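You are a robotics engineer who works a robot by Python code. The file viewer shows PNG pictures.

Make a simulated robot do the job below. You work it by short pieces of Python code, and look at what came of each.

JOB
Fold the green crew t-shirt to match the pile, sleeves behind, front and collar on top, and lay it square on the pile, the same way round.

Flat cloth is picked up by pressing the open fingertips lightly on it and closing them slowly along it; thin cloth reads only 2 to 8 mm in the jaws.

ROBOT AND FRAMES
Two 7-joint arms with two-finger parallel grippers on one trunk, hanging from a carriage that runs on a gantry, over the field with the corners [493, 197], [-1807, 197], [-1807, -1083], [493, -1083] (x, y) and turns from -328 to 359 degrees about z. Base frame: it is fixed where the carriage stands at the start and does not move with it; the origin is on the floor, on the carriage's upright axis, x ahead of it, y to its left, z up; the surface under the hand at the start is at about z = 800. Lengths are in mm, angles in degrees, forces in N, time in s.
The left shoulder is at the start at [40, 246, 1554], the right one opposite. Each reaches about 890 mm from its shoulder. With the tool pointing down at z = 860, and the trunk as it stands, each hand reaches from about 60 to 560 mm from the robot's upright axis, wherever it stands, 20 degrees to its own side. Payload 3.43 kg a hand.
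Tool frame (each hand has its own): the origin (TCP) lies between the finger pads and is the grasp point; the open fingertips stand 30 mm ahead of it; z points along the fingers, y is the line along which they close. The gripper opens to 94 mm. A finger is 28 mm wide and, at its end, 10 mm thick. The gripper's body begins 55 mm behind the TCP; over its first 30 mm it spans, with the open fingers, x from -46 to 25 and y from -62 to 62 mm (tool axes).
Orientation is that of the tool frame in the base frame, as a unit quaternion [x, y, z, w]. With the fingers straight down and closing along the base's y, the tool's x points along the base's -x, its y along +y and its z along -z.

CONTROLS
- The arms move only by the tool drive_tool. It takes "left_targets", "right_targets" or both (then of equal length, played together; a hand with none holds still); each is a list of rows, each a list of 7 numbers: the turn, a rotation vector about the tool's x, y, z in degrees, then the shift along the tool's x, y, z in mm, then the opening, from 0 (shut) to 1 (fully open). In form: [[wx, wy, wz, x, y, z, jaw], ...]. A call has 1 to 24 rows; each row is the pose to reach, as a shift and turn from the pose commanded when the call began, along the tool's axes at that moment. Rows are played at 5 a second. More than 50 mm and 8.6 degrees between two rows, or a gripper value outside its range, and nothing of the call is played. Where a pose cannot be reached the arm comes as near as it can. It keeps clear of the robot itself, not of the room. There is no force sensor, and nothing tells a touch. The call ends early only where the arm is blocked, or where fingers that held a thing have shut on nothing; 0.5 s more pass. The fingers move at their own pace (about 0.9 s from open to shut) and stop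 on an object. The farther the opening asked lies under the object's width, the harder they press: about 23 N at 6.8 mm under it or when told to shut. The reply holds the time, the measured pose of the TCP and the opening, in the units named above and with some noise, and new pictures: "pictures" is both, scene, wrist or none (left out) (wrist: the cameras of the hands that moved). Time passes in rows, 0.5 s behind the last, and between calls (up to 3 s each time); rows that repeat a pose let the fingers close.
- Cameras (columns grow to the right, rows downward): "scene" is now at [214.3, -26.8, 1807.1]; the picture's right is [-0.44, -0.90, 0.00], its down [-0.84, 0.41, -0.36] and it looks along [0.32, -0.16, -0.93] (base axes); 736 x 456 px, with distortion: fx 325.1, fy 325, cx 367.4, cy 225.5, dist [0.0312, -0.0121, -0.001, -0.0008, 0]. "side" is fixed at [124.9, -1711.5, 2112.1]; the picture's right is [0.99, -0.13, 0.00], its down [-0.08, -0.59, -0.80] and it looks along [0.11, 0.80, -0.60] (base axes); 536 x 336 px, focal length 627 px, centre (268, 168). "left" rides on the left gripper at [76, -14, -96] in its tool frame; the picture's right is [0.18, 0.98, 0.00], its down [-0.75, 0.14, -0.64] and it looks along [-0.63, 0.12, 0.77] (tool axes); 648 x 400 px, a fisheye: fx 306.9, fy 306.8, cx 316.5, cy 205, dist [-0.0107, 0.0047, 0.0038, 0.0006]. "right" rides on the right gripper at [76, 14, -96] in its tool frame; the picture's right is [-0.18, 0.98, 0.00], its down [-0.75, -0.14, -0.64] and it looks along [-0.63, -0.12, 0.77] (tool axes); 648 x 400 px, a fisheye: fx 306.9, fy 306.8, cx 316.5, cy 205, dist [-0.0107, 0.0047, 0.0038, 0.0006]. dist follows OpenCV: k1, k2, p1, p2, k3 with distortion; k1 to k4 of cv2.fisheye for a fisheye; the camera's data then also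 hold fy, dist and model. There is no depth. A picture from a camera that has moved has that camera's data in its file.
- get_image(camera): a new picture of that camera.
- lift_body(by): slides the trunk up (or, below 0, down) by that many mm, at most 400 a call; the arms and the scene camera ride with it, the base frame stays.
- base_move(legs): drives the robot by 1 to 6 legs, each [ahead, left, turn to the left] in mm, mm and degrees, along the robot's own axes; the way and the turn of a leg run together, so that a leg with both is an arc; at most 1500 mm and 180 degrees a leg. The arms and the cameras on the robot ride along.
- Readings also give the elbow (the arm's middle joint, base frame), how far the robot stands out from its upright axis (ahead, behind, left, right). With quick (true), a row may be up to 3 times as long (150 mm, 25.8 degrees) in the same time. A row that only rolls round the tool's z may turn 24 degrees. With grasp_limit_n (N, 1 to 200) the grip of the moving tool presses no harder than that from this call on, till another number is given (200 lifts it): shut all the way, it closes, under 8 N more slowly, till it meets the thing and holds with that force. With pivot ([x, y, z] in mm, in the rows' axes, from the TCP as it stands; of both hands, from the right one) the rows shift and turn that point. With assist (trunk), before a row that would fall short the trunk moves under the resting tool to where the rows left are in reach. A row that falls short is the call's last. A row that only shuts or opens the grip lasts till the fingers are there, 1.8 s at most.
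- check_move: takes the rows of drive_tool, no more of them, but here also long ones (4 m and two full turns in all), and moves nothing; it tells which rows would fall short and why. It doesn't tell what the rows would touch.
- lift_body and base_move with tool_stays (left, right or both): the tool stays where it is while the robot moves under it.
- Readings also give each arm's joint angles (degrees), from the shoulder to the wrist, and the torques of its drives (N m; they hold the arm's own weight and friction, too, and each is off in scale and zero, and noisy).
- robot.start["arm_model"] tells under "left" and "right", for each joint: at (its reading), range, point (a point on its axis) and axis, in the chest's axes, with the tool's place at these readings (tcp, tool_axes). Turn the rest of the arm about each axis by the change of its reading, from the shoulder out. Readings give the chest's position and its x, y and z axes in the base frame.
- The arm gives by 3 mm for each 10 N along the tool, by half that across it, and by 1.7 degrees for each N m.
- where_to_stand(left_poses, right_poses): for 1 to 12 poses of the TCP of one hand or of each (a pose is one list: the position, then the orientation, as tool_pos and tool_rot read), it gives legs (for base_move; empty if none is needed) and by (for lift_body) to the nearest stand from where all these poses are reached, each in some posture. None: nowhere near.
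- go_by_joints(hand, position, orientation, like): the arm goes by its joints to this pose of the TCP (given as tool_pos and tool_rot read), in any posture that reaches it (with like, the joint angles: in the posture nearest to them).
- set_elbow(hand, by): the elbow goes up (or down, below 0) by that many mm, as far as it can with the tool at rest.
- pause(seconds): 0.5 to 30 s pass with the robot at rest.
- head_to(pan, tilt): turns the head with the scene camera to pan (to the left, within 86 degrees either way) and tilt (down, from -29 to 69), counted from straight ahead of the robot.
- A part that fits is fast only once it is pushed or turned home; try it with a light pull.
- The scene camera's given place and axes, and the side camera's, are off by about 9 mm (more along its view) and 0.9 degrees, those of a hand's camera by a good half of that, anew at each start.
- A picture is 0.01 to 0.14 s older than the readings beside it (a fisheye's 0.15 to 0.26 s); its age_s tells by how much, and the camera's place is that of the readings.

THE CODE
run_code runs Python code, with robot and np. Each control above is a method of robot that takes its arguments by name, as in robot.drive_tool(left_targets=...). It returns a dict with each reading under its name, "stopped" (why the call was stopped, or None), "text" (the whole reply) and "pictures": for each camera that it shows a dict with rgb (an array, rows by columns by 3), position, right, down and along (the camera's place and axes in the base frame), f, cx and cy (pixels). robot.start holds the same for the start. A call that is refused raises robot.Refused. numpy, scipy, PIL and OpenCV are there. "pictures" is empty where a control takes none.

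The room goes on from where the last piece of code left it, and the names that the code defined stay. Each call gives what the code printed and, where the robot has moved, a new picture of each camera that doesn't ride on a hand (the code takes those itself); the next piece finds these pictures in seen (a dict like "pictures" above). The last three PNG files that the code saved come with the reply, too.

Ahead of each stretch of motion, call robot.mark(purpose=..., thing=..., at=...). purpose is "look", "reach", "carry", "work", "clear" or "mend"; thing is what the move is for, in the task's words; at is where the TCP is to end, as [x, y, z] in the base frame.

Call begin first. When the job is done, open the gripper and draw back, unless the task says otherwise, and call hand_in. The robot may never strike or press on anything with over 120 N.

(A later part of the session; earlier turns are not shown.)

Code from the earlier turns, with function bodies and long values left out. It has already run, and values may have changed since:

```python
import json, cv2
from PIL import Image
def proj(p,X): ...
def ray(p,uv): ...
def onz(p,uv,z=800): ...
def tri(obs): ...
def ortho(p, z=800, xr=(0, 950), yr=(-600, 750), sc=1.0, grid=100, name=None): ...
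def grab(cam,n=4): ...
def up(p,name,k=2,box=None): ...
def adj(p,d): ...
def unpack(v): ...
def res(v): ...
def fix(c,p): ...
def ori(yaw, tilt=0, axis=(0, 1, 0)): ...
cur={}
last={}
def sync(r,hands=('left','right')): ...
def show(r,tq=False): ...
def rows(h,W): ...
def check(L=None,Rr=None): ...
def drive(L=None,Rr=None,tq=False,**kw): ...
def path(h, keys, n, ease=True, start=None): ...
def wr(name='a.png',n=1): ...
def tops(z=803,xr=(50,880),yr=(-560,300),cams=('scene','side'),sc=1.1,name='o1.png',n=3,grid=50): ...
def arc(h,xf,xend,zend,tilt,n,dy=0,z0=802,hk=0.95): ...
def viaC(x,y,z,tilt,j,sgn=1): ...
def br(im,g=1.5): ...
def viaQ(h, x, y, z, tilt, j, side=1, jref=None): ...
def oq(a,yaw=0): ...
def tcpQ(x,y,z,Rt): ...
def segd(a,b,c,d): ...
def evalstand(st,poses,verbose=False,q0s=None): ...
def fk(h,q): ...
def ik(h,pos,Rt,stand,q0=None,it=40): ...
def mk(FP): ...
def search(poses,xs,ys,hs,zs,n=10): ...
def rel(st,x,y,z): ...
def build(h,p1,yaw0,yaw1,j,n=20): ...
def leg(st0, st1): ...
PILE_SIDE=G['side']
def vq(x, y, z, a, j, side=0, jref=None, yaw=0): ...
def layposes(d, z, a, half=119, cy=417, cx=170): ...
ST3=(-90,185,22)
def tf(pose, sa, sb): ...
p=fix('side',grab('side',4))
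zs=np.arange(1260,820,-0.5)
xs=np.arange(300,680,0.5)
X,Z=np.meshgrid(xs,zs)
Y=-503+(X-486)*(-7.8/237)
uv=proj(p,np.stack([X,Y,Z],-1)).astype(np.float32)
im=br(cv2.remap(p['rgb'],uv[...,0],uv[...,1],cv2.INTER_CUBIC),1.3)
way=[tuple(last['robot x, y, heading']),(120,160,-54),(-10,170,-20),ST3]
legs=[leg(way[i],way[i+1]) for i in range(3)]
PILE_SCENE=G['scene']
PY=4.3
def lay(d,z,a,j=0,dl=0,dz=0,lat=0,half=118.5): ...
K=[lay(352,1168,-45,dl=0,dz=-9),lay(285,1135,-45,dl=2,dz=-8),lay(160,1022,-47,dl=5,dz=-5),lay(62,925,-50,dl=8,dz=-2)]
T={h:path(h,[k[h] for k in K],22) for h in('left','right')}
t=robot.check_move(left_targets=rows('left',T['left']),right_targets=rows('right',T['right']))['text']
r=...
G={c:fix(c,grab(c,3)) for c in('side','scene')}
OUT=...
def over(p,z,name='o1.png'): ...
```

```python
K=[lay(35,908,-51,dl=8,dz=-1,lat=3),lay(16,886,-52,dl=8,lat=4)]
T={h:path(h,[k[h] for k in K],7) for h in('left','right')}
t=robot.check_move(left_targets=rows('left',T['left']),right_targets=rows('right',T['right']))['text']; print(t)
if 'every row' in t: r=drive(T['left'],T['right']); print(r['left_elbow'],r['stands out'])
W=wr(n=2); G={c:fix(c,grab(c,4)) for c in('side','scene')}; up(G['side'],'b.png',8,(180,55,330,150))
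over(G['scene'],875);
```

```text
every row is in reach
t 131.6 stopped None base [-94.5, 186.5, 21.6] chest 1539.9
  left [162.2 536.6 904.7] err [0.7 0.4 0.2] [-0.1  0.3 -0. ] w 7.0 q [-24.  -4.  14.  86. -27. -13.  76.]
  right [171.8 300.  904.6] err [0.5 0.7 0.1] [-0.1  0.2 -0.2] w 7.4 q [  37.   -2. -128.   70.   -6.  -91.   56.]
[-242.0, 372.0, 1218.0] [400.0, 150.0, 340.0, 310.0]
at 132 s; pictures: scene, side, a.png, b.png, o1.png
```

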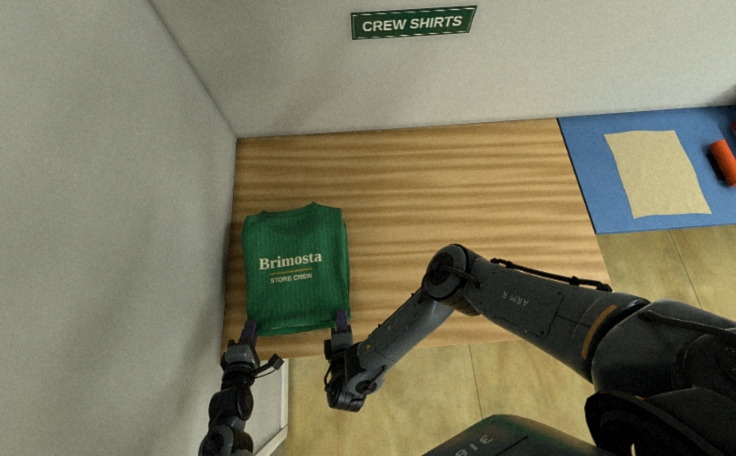

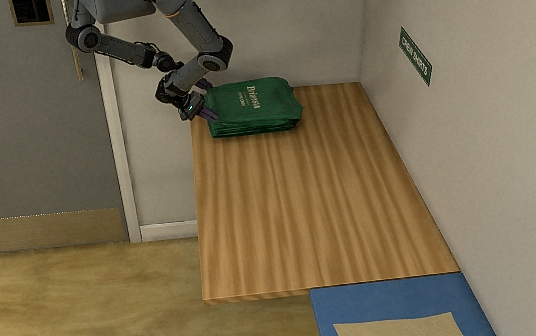

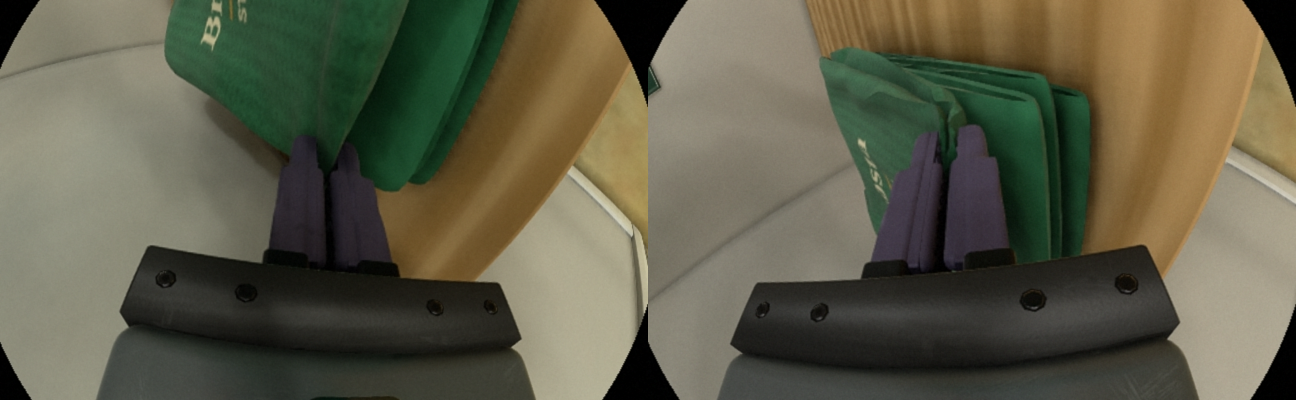

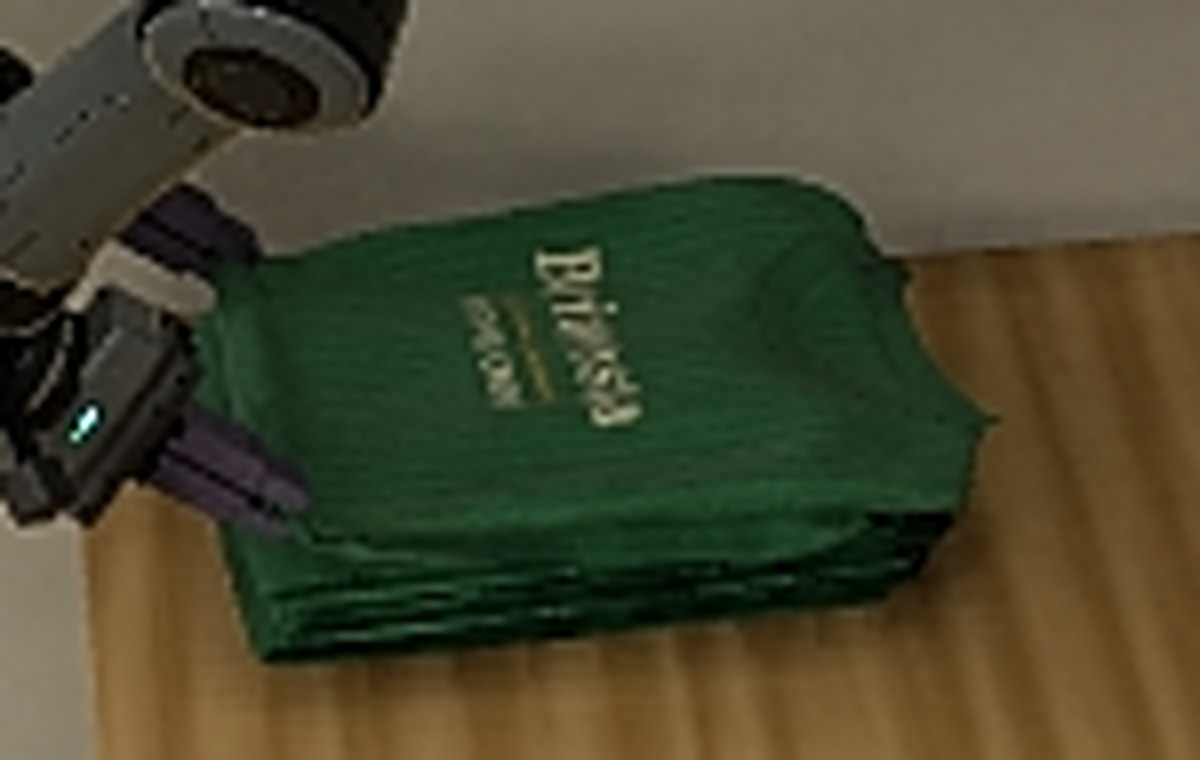

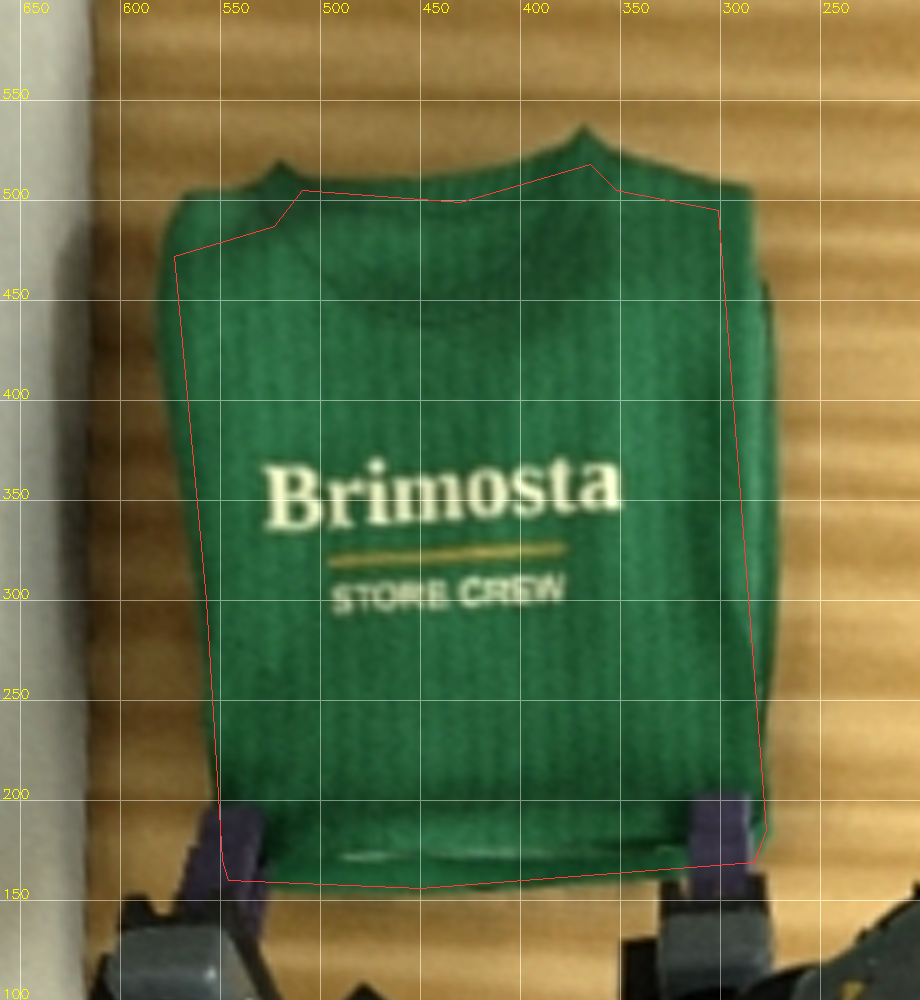

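```python
G['left']=fix('left',W['left']); G['right']=fix('right',W['right'])
def hmatch(A,B,x,y,hw=(35,70),zs=np.arange(840,935,2.)):
    sc=[]
    for z in zs:
        a=ortho(A,z=z,xr=(x-hw[0],x+hw[0]),yr=(y-hw[1],y+hw[1]),grid=0)[...,0].astype(float); b=ortho(B,z=z,xr=(x-hw[0],x+hw[0]),yr=(y-hw[1],y+hw[1]),grid=0)[...,0].astype(float)
        a=cv2.GaussianBlur(a,(0,0),2.5);b=cv2.GaussianBlur(b,(0,0),2.5); sc.append(np.corrcoef(a.ravel(),b.ravel())[0,1])
    i=int(np.argmax(sc)); return zs[i],round(sc[i],2)
print('pile logo',hmatch(PILE_SCENE,PILE_SIDE,315,430,(50,100)),'shirt logo',hmatch(G['scene'],G['side'],330,435,(50,100)))
Image.fromarray(br(np.hstack([ortho(G[c],z=900,xr=(130,570),yr=(230,630),sc=2,grid=50) for c in('scene','side')]),1.5)).save('o1.png')
Image.fromarray(br(cv2.resize(W['right']['rgb'][20:270,150:460],None,fx=4,fy=4,interpolation=cv2.INTER_CUBIC),1.6)).save('a.png')
```

```text
pile logo (np.float64(858.0), np.float64(0.96)) shirt logo (np.float64(888.0), np.float64(0.89))
at 132 s; pictures: o1.png, a.png
```

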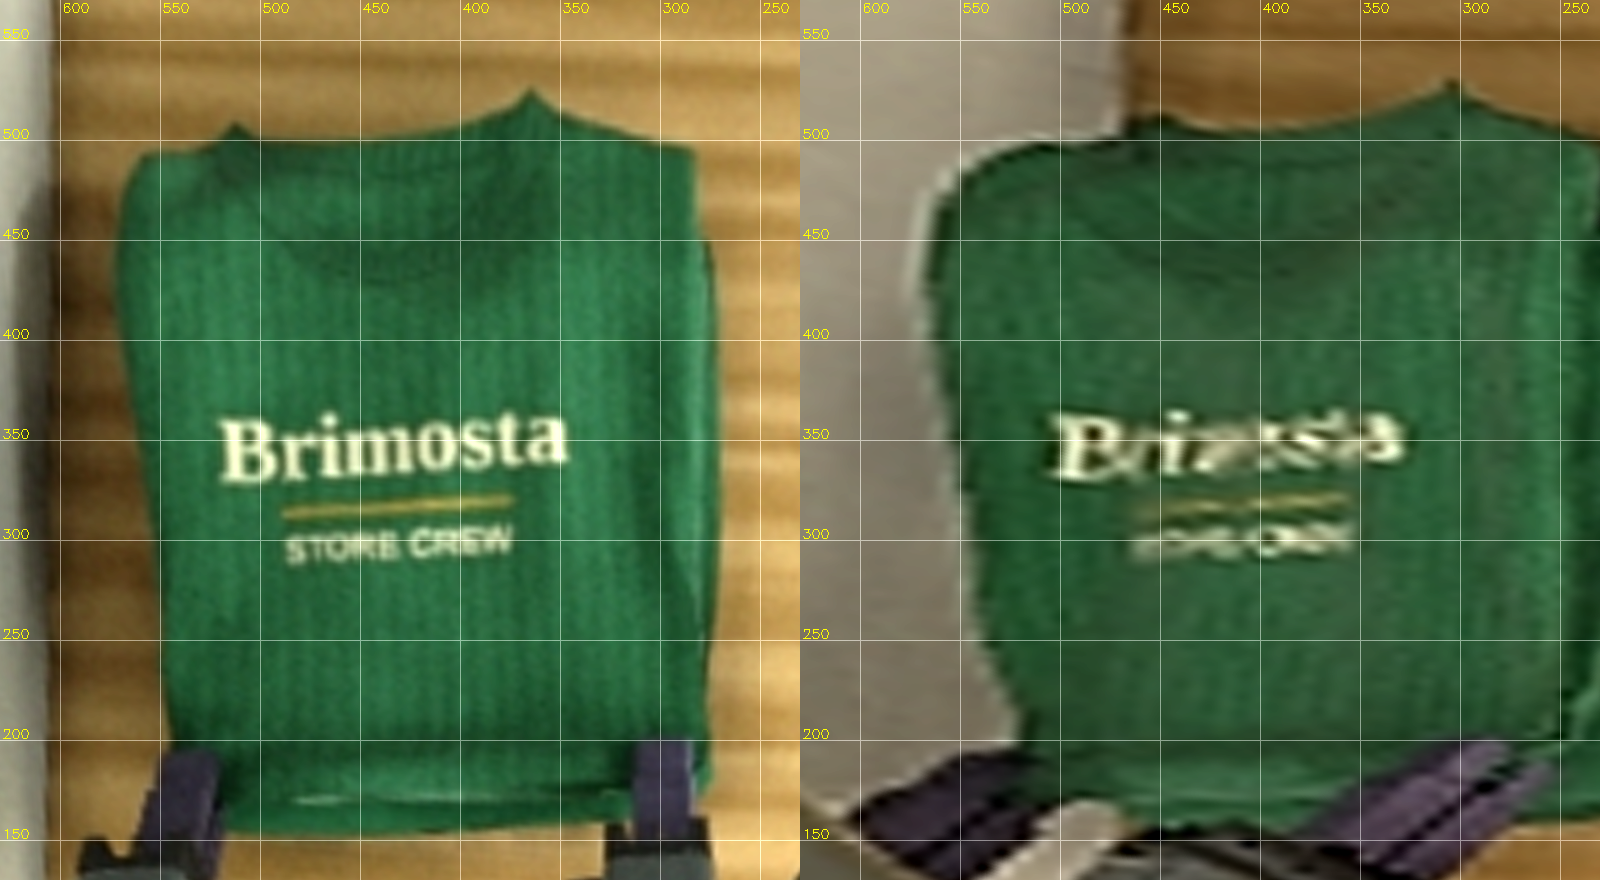

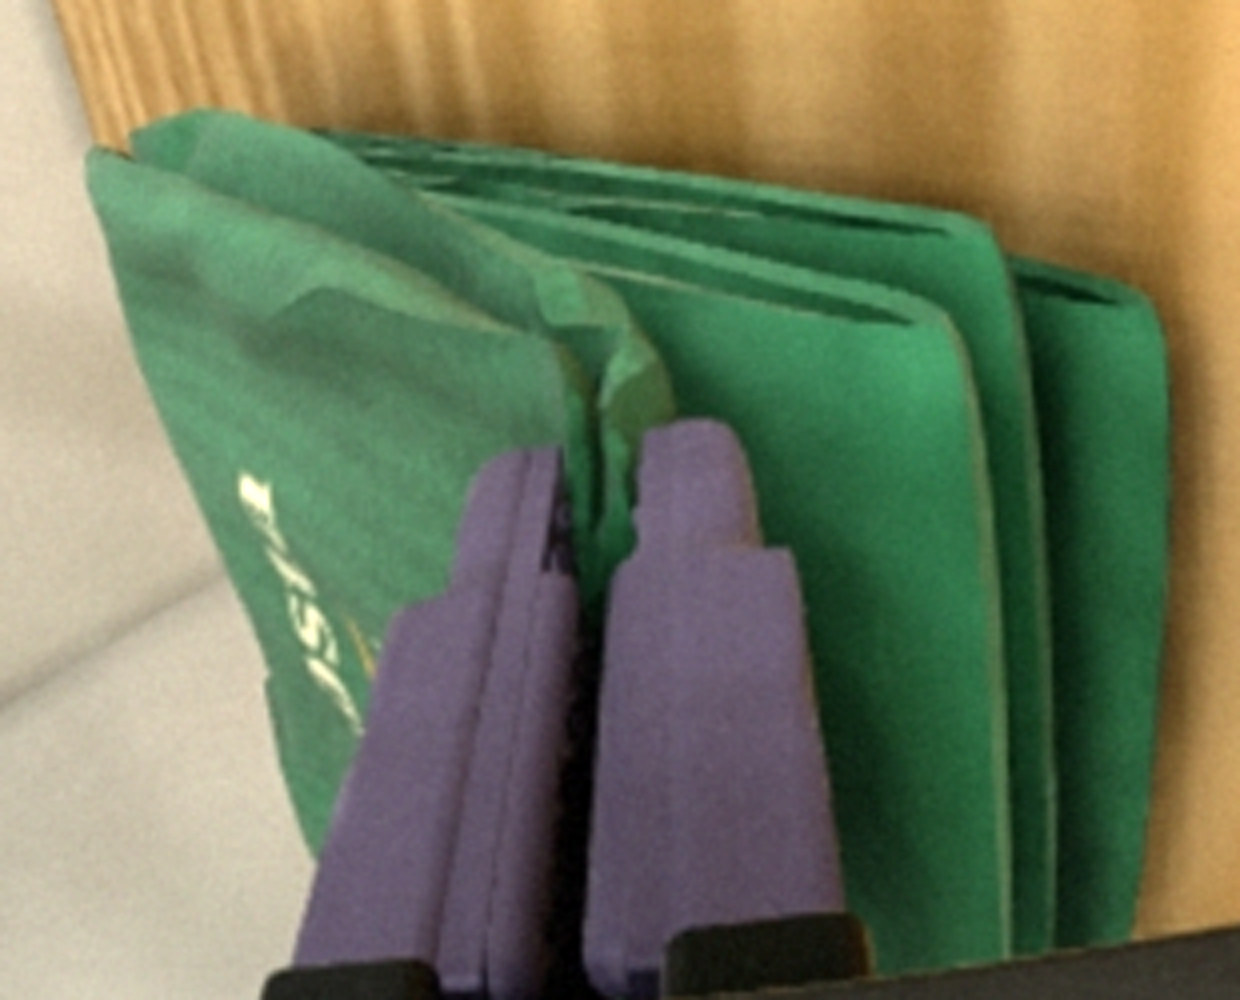

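```python
K1=[lay(4,880,-52,dl=6,lat=6)]
T={h:path(h,[k[h] for k in K1],3) for h in('left','right')}
T2={h:[lay(4,880,-52,j,dl=6,lat=6)[h] for j in(16,24,26)] for h in T}
K2=[lay(-38,884,-48,26,dl=6,lat=6),lay(-62,930,-34,34,dl=6,lat=4),lay(-70,1000,-20,44,dl=6,lat=0)]
for h in T: T2[h]+=path(h,[k[h] for k in K2],10,start=T2[h][-1])
t=robot.check_move(left_targets=rows('left',T['left']+T2['left']),right_targets=rows('right',T['right']+T2['right']))['text']; print(t)
if 'every row' in t:
    r=drive(T['left'],T['right'])
    robot.mark(purpose='clear',thing='let go of the folded green t-shirt on the pile',at=[float(v) for v in T2['left'][-1][0]])
    r=drive(T2['left'],T2['right']); print(r['left_elbow'],r['stands out'])
W=wr(n=2); G={c:fix(c,grab(c,4)) for c in('side','scene')}; up(G['side'],'b.png',8,(180,55,330,150))
over(G['scene'],875);
```

```text
every row is in reach
t 132.9 stopped None base [-94.5, 186.5, 21.6] chest 1539.9
  left [148.  537.4 898.4] err [ 0.5  0.3 -0.1] [-0.1 -0.2 -0.1] w 7.0 q [-25.  -4.  15.  85. -28. -10.  76.]
  right [160.1 300.8 898.2] err [ 0.8  0.4 -0.3] [-0.1  0.2 -0.2] w 7.4 q [  36.   -4. -129.   68.   -6.  -91.   57.]
t 145.8 stopped None base [-94.5, 186.5, 21.6] chest 1539.1
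  left [  86.4  527.7 1028.5] err [-0.7  1.1  0.3] [-0.2 -0.1  0.1] w 44.2 q [-31.  -9.  18. 123. -44. -69.  96.]
  right [  98.6  290.6 1028.5] err [-0.3  0.8  0.3] [-0.   0.2 -0. ] w 44.2 q [ 16.  17. -84. 109. -15. -98.  25.]
[-268.0, 336.0, 1235.0] [340.0, 180.0, 350.0, 370.0]
at 146 s; pictures: scene, side, a.png, b.png, o1.png
```

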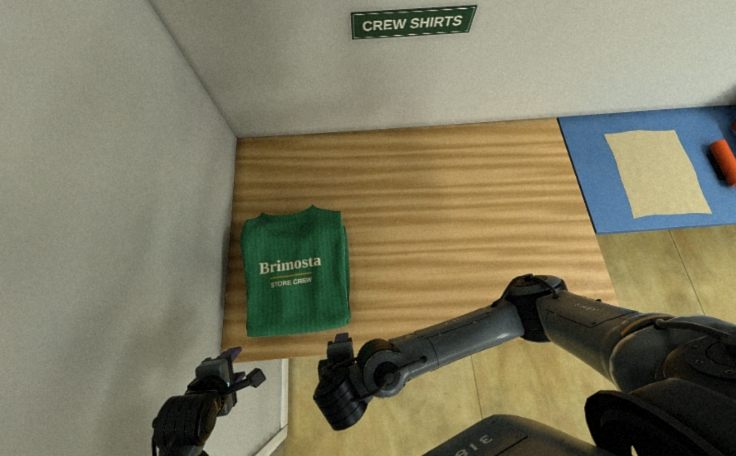

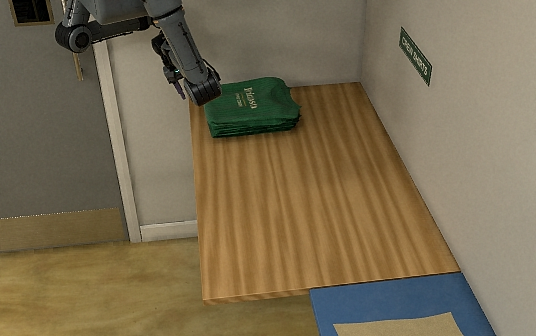

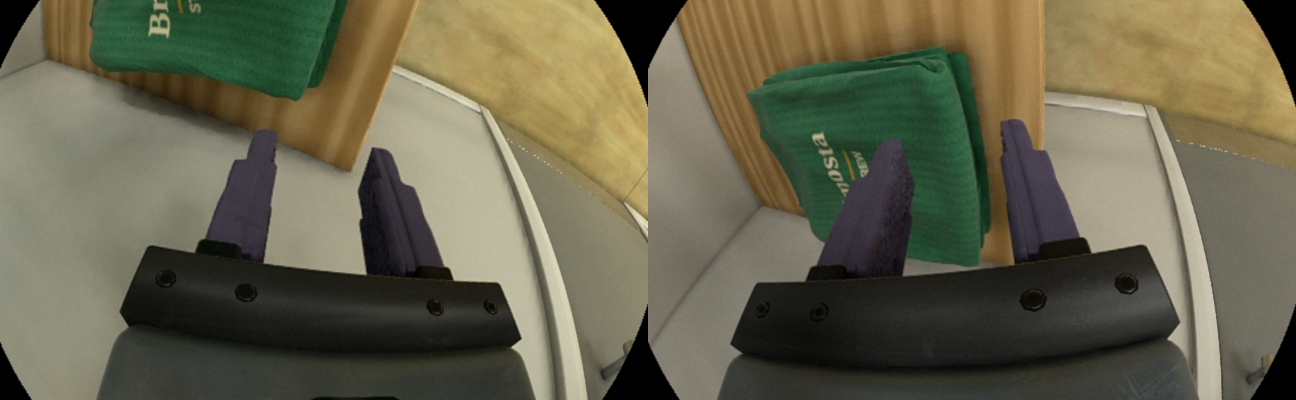

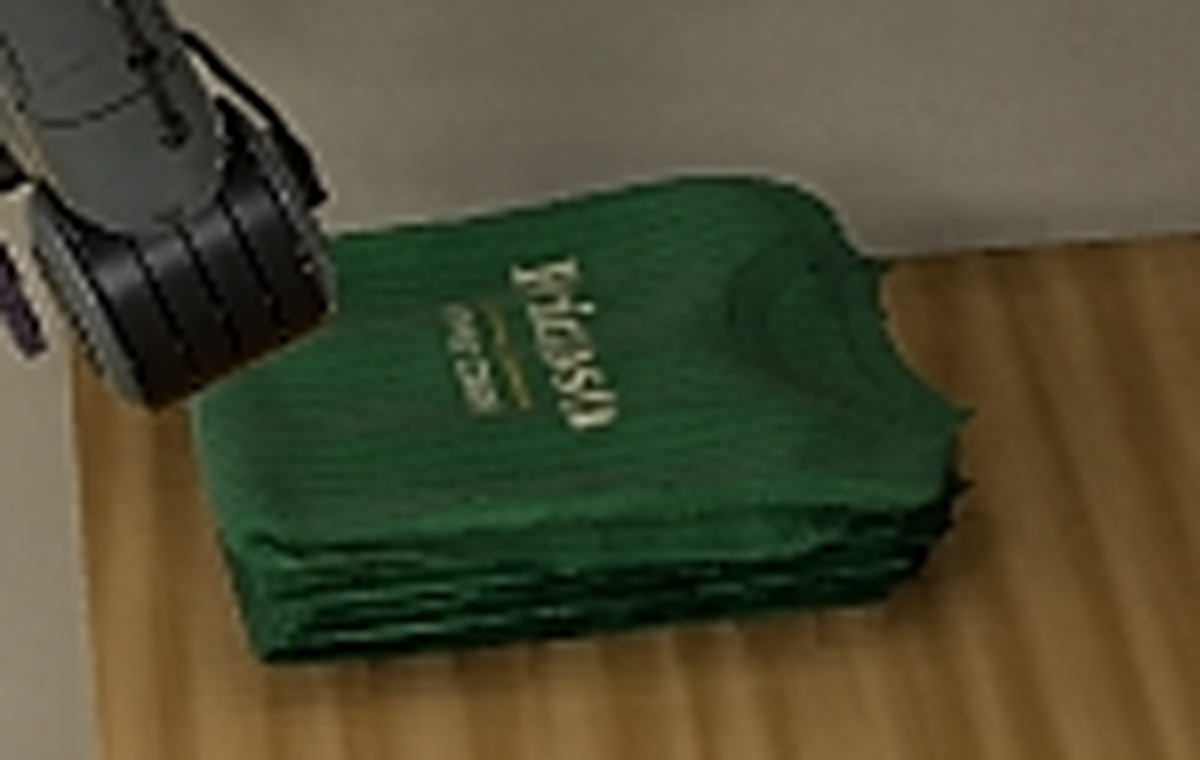

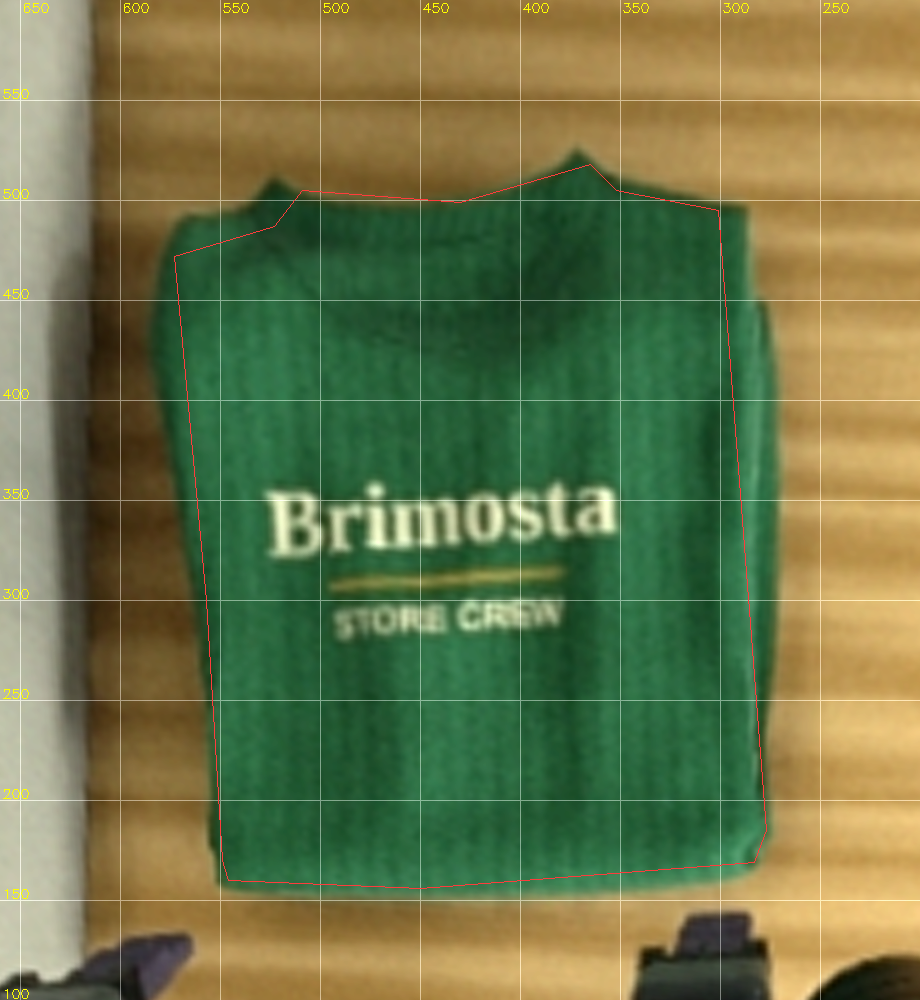

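```python
def outline(p,z):
    im=ortho(p,z=z,xr=(145,560),yr=(230,610),sc=2,grid=0).astype(float)
    m=(im[...,1]>1.25*im[...,0]).astype(np.uint8); n,lab,stt,_=cv2.connectedComponentsWithStats(m); m=(lab==1+np.argmax(stt[1:,4])).astype(np.uint8)
    c=max(cv2.findContours(m,cv2.RETR_EXTERNAL,cv2.CHAIN_APPROX_NONE)[0],key=len)[:,0]; xy=np.stack([560-c[:,1]/2,610-c[:,0]/2],1)
    u=np.array([np.cos(np.radians(PY)),np.sin(np.radians(PY))]); v=np.array([-u[1],u[0]]); U=(xy-[170,414])@u; V=(xy-[170,414])@v
    print('along',U.min().round(),U.max().round(),'across',V.min().round(),V.max().round(),[(d,V[abs(U-d)<4].min().round(),V[abs(U-d)<4].max().round()) for d in range(20,320,45)])
np.set_printoptions(legacy='1.25')
outline(PILE_SCENE,854); outline(G['scene'],878)
W['right']=grab('right',5)
Image.fromarray(br(cv2.resize(W['right']['rgb'][30:280,80:360],None,fx=5,fy=5,interpolation=cv2.INTER_CUBIC),1.6)).save('a.png')
```

```text
along -14.0 343.0 across -139.0 139.0 [(20, -138.0, 134.0), (65, -137.0, 133.0), (110, -137.0, 133.0), (155, -137.0, 134.0), (200, -139.0, 137.0), (245, -137.0, 139.0), (290, -138.0, 138.0)]
along -20.0 347.0 across -159.0 151.0 [(20, -139.0, 138.0), (65, -143.0, 136.0), (110, -150.0, 136.0), (155, -154.0, 140.0), (200, -157.0, 144.0), (245, -158.0, 148.0), (290, -150.0, 146.0)]
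at 146 s; pictures: a.png
```

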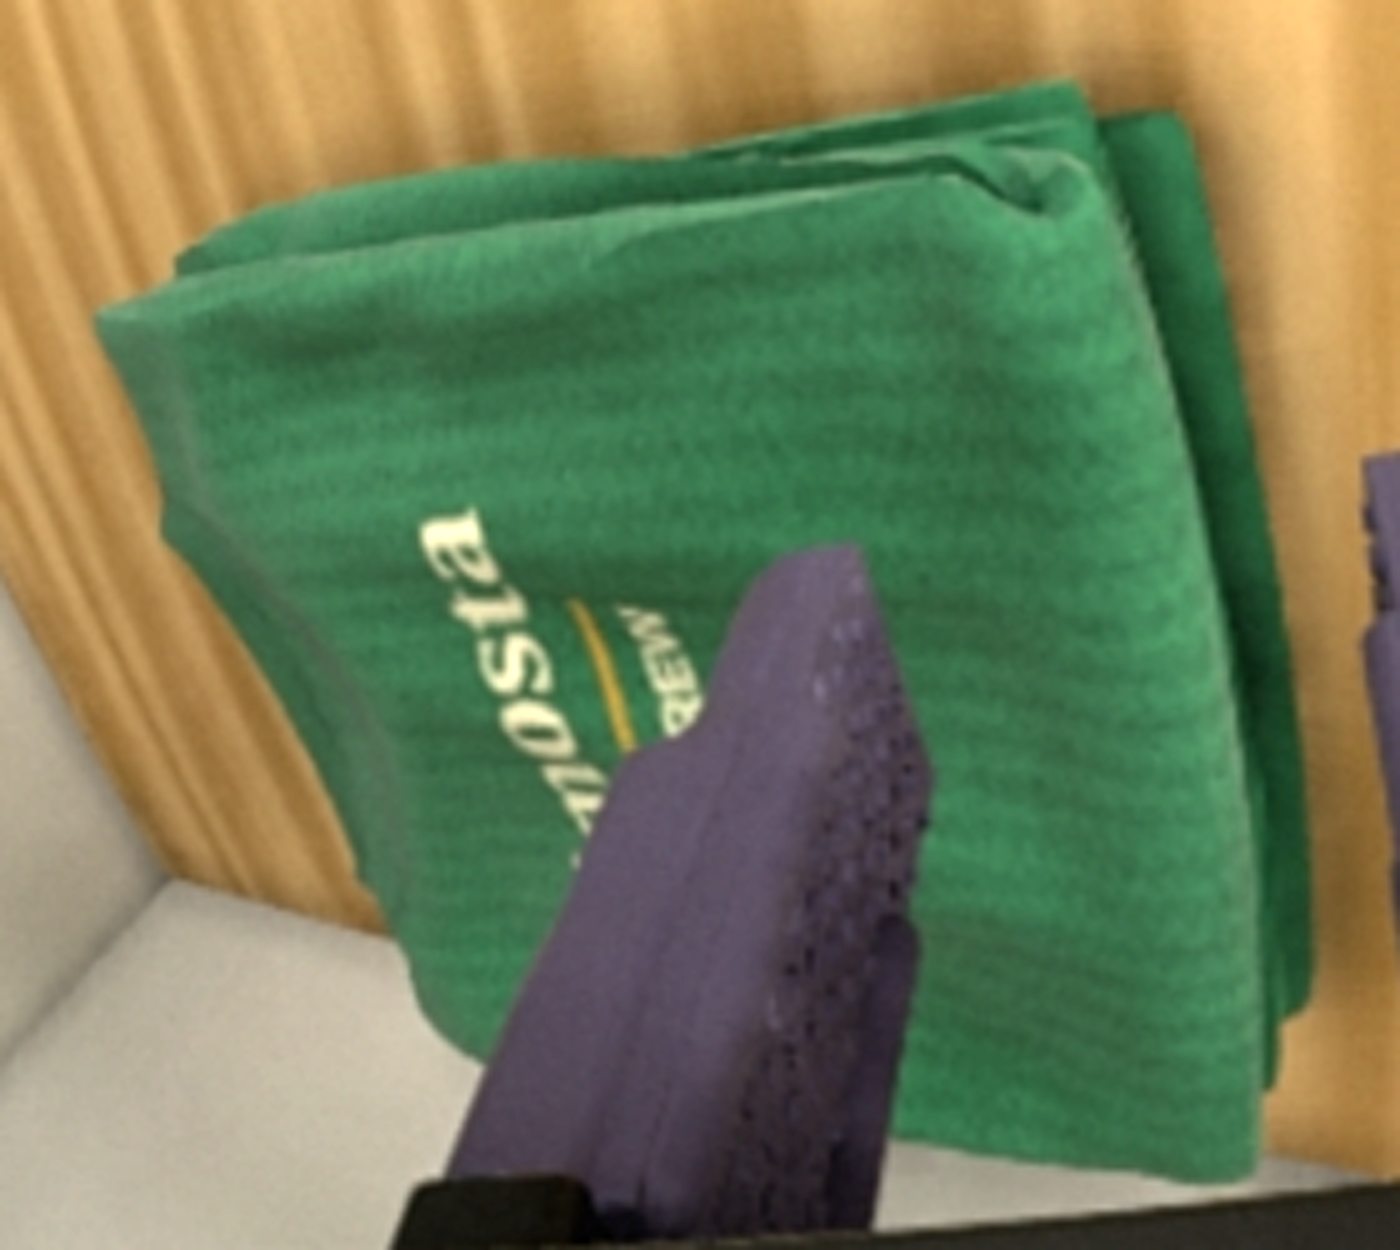

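```python
from PIL import Image
ps=grab('scene',4); pd=grab('side',4)
Image.fromarray(ps['rgb'].astype(np.uint8)).resize((1472,912),Image.LANCZOS).save('a_scene.png')
Image.fromarray(pd['rgb'].astype(np.uint8)).resize((1608,1008),Image.LANCZOS).save('a_side.png')
print(cur)
```

```text
{'left': (array([  87.1,  526.6, 1028.2]), Rotation.from_matrix(array([[ 0.1, -0.9,  0.3],
                            [-1. , -0.1,  0. ],
                            [-0. , -0.3, -0.9]])), 44.0), 'right': (array([  98.9,  289.8, 1028.2]), Rotation.from_matrix(array([[ 0.1, -0.9,  0.3],
                            [-1. , -0.1,  0. ],
                            [-0. , -0.3, -0.9]])), 44.0)}
at 146 s; pictures: a_scene.png, a_side.png
```

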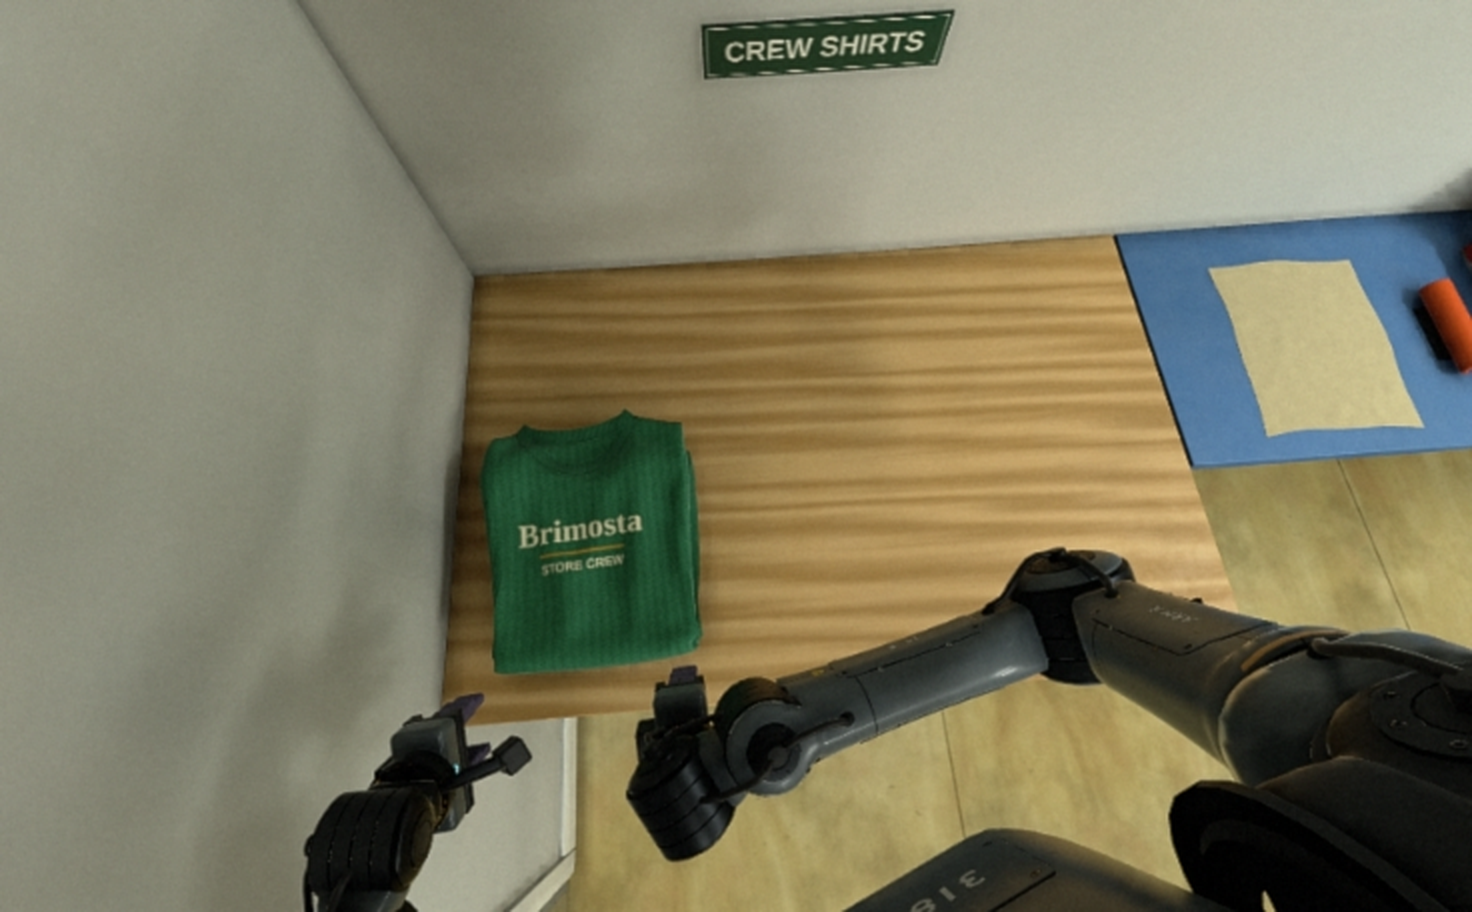

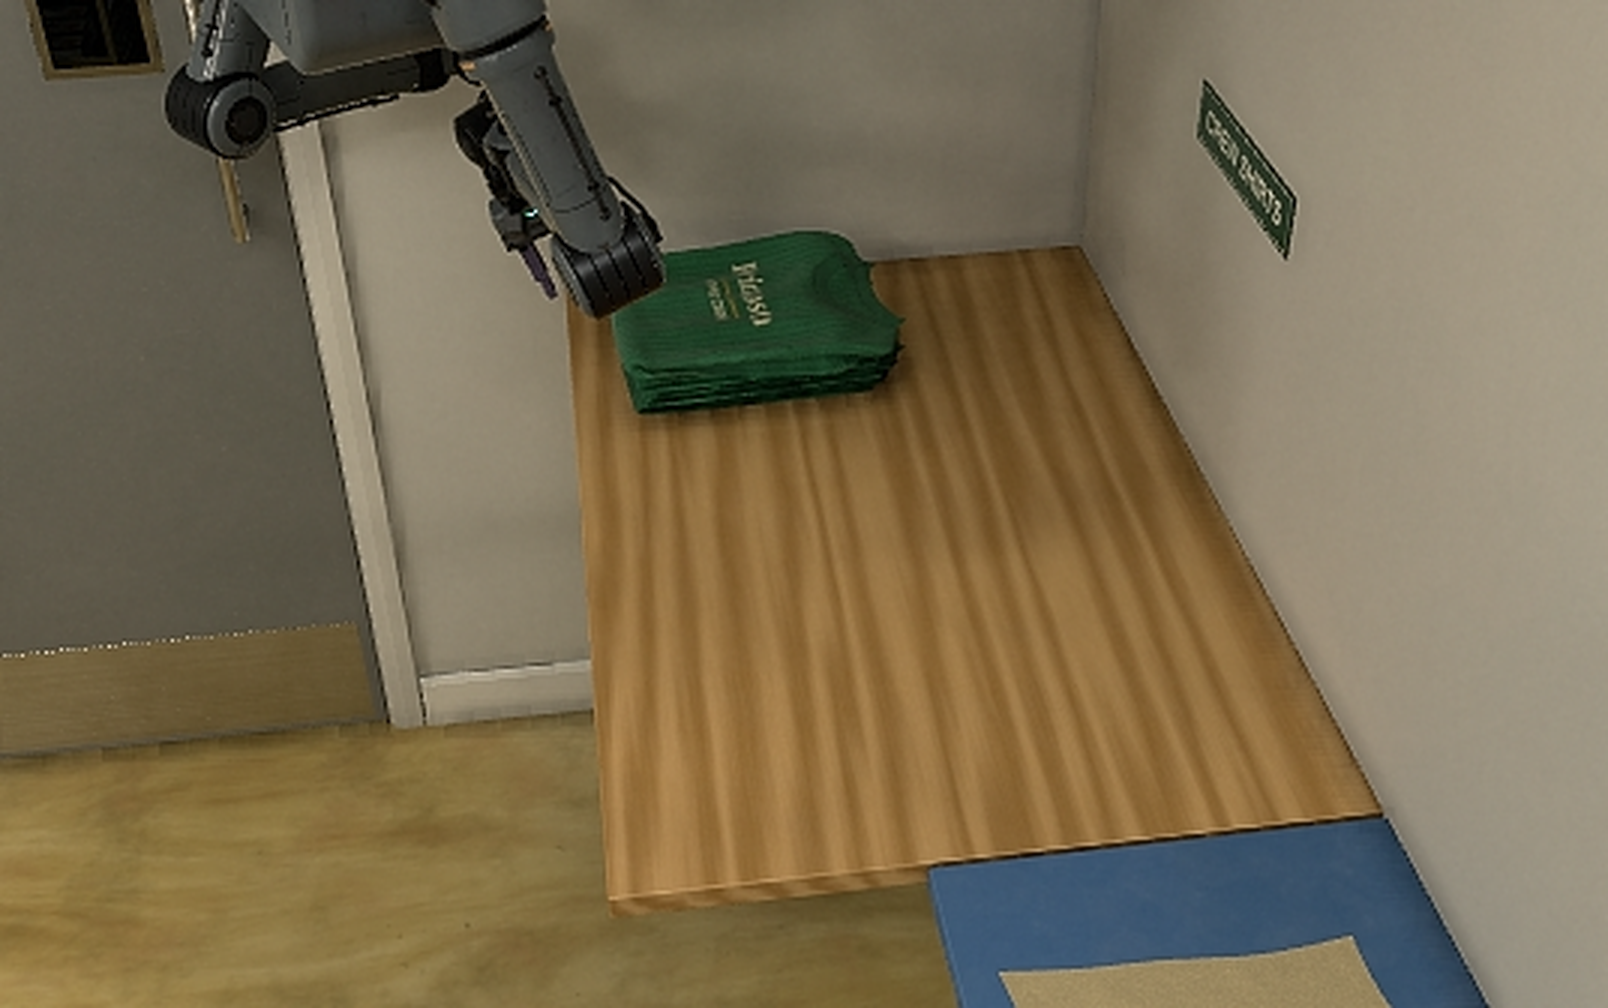

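```python
p=fix('scene',grab('scene',8))
outline(p,878); outline(p,860)
over(p,872,'o1.png')
pd=grab('side',10)
a=pd['rgb'][60:150,185:320]; 
b=(PILE_SIDE['rgb'] if isinstance(PILE_SIDE,dict) else PILE_SIDE)[60:150,185:320]
im=np.concatenate([a,b],0).astype(float)
im=(255*(im/255)**0.65).astype(np.uint8)
Image.fromarray(im).resize((135*7,180*7),Image.LANCZOS).save('o2.png')
pw=grab('right',4); pl=grab('left',4)
Image.fromarray(np.concatenate([pw['rgb'],pl['rgb']],0)).resize((1296,1600),Image.LANCZOS).save('o3.png')
```

```text
along -20.0 347.0 across -159.0 150.0 [(20, -139.0, 138.0), (65, -143.0, 136.0), (110, -150.0, 136.0), (155, -154.0, 140.0), (200, -157.0, 144.0), (245, -158.0, 149.0), (290, -150.0, 147.0)]
along -19.0 355.0 across -159.0 157.0 [(20, -138.0, 144.0), (65, -142.0, 142.0), (110, -149.0, 142.0), (155, -153.0, 145.0), (200, -157.0, 149.0), (245, -158.0, 154.0), (290, -150.0, 155.0)]
at 146 s; pictures: o1.png, o2.png, o3.png
```

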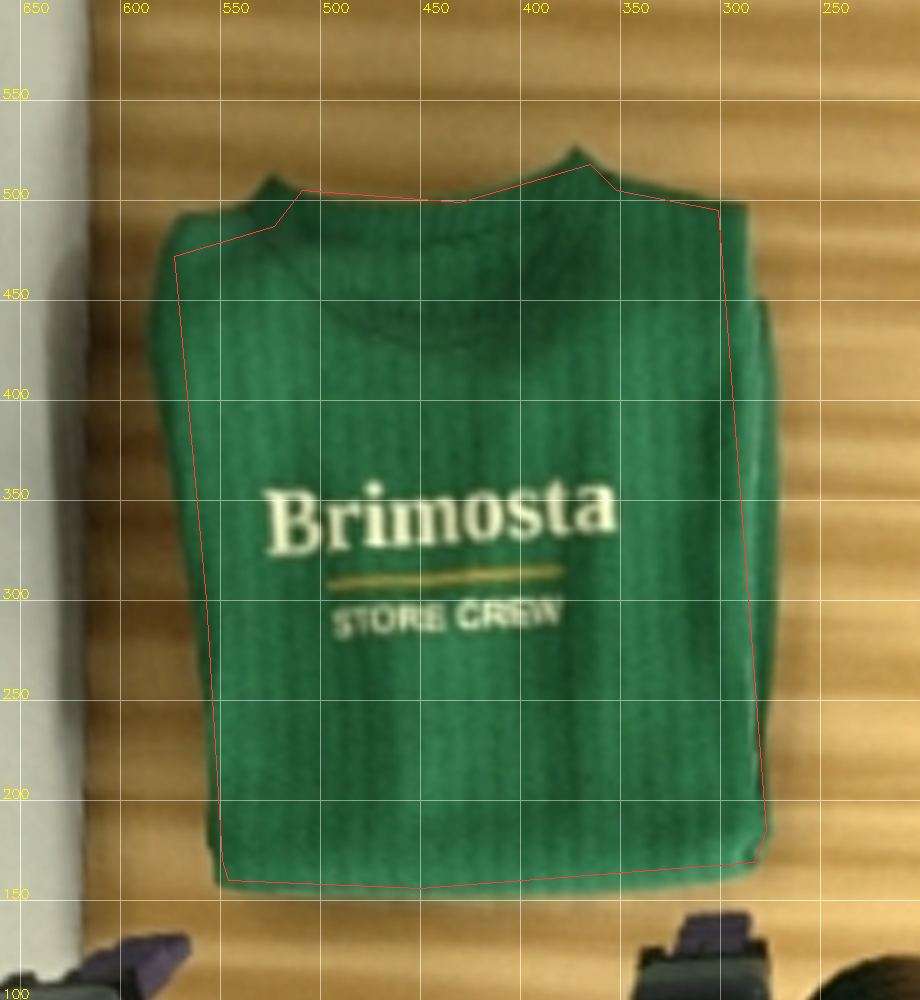

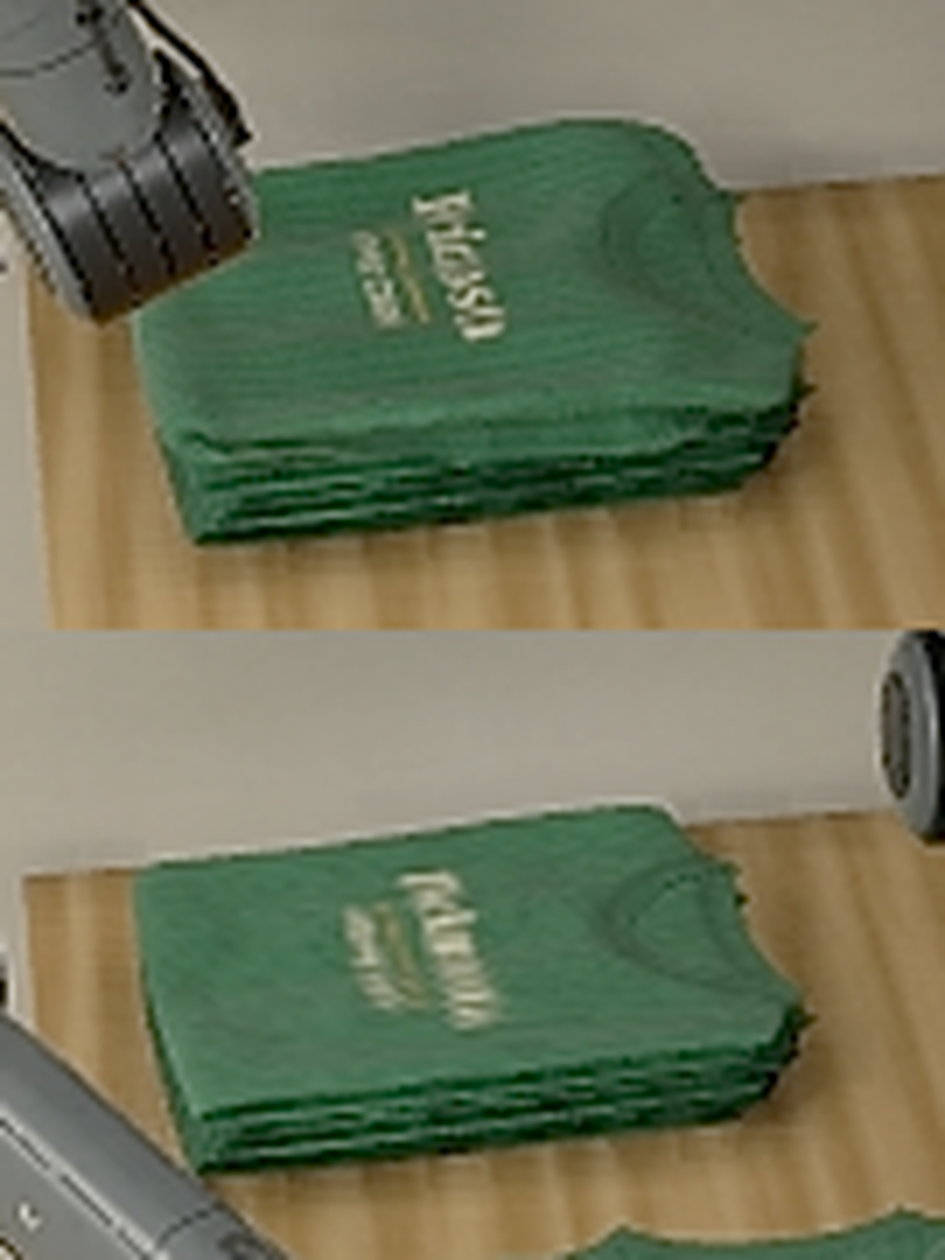

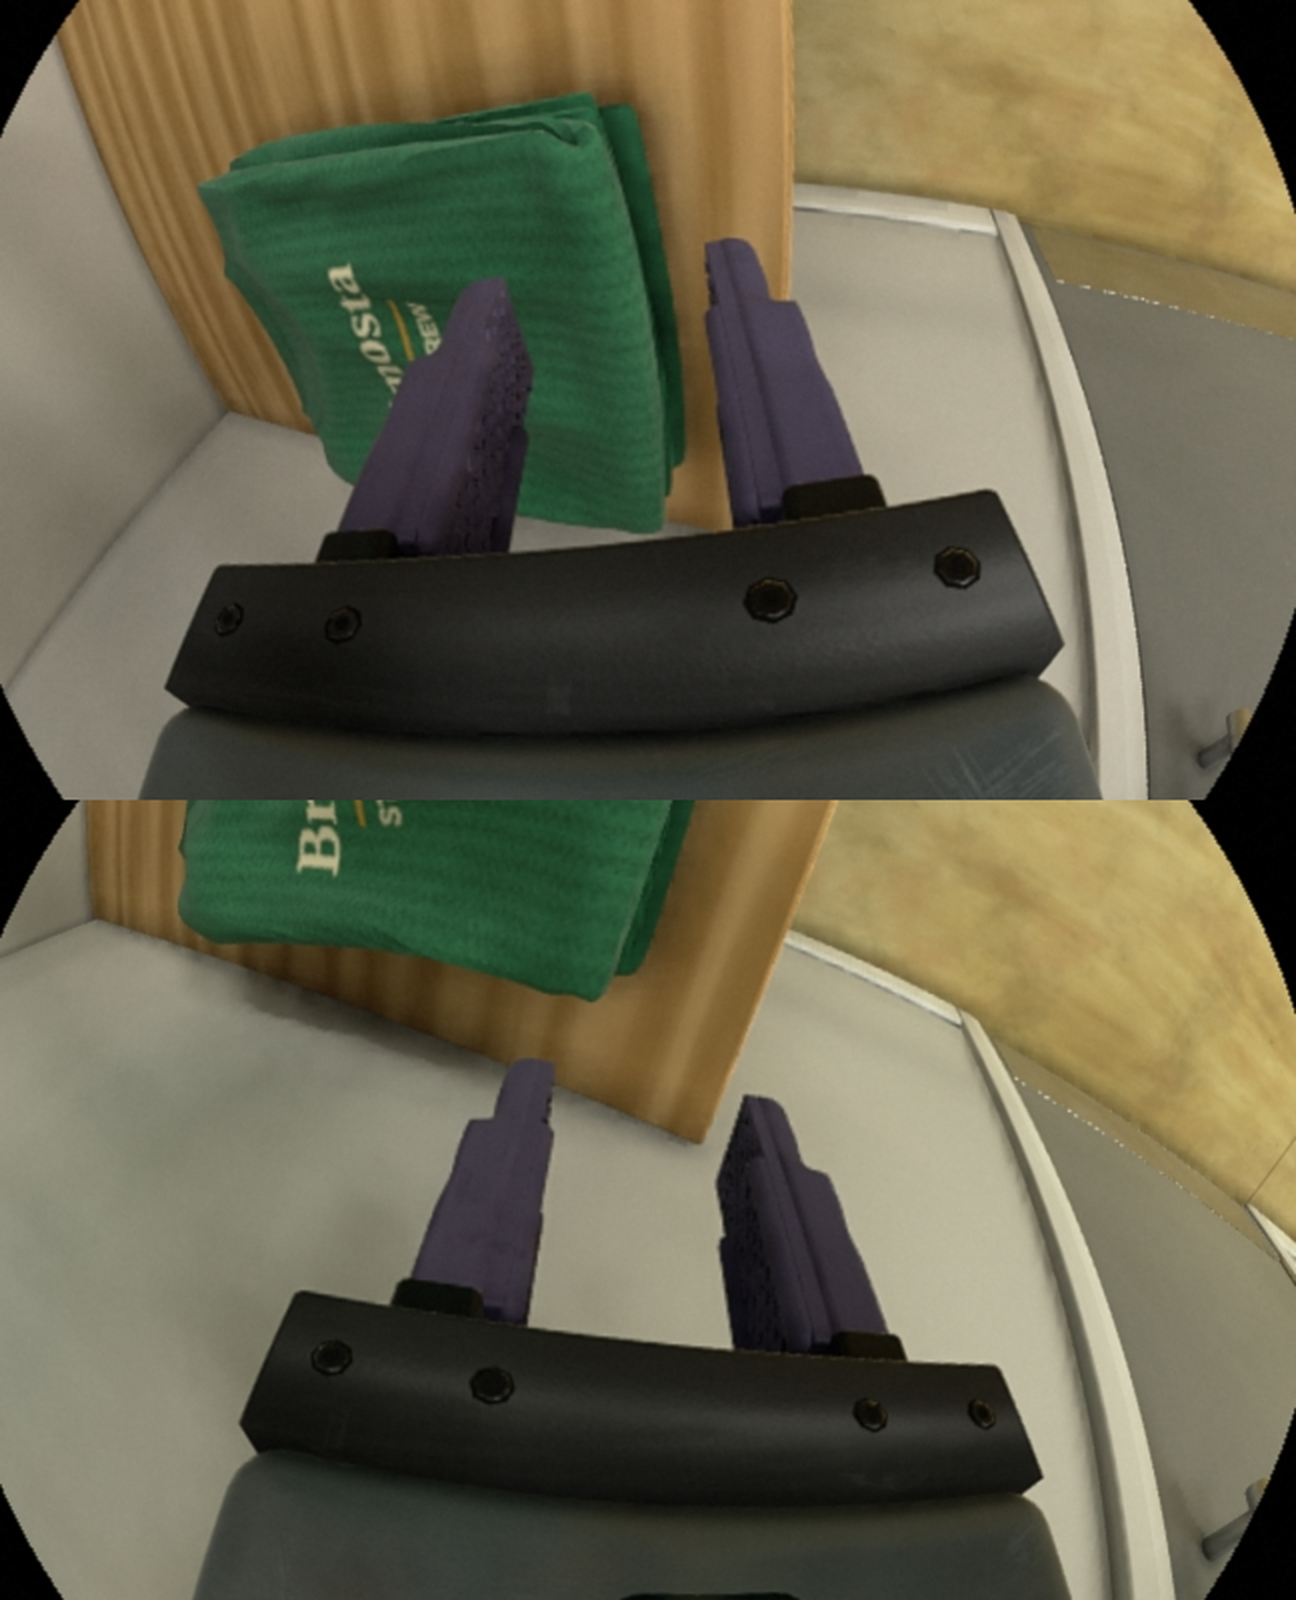

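Request:
hand_in()

```text
Handed in.
```

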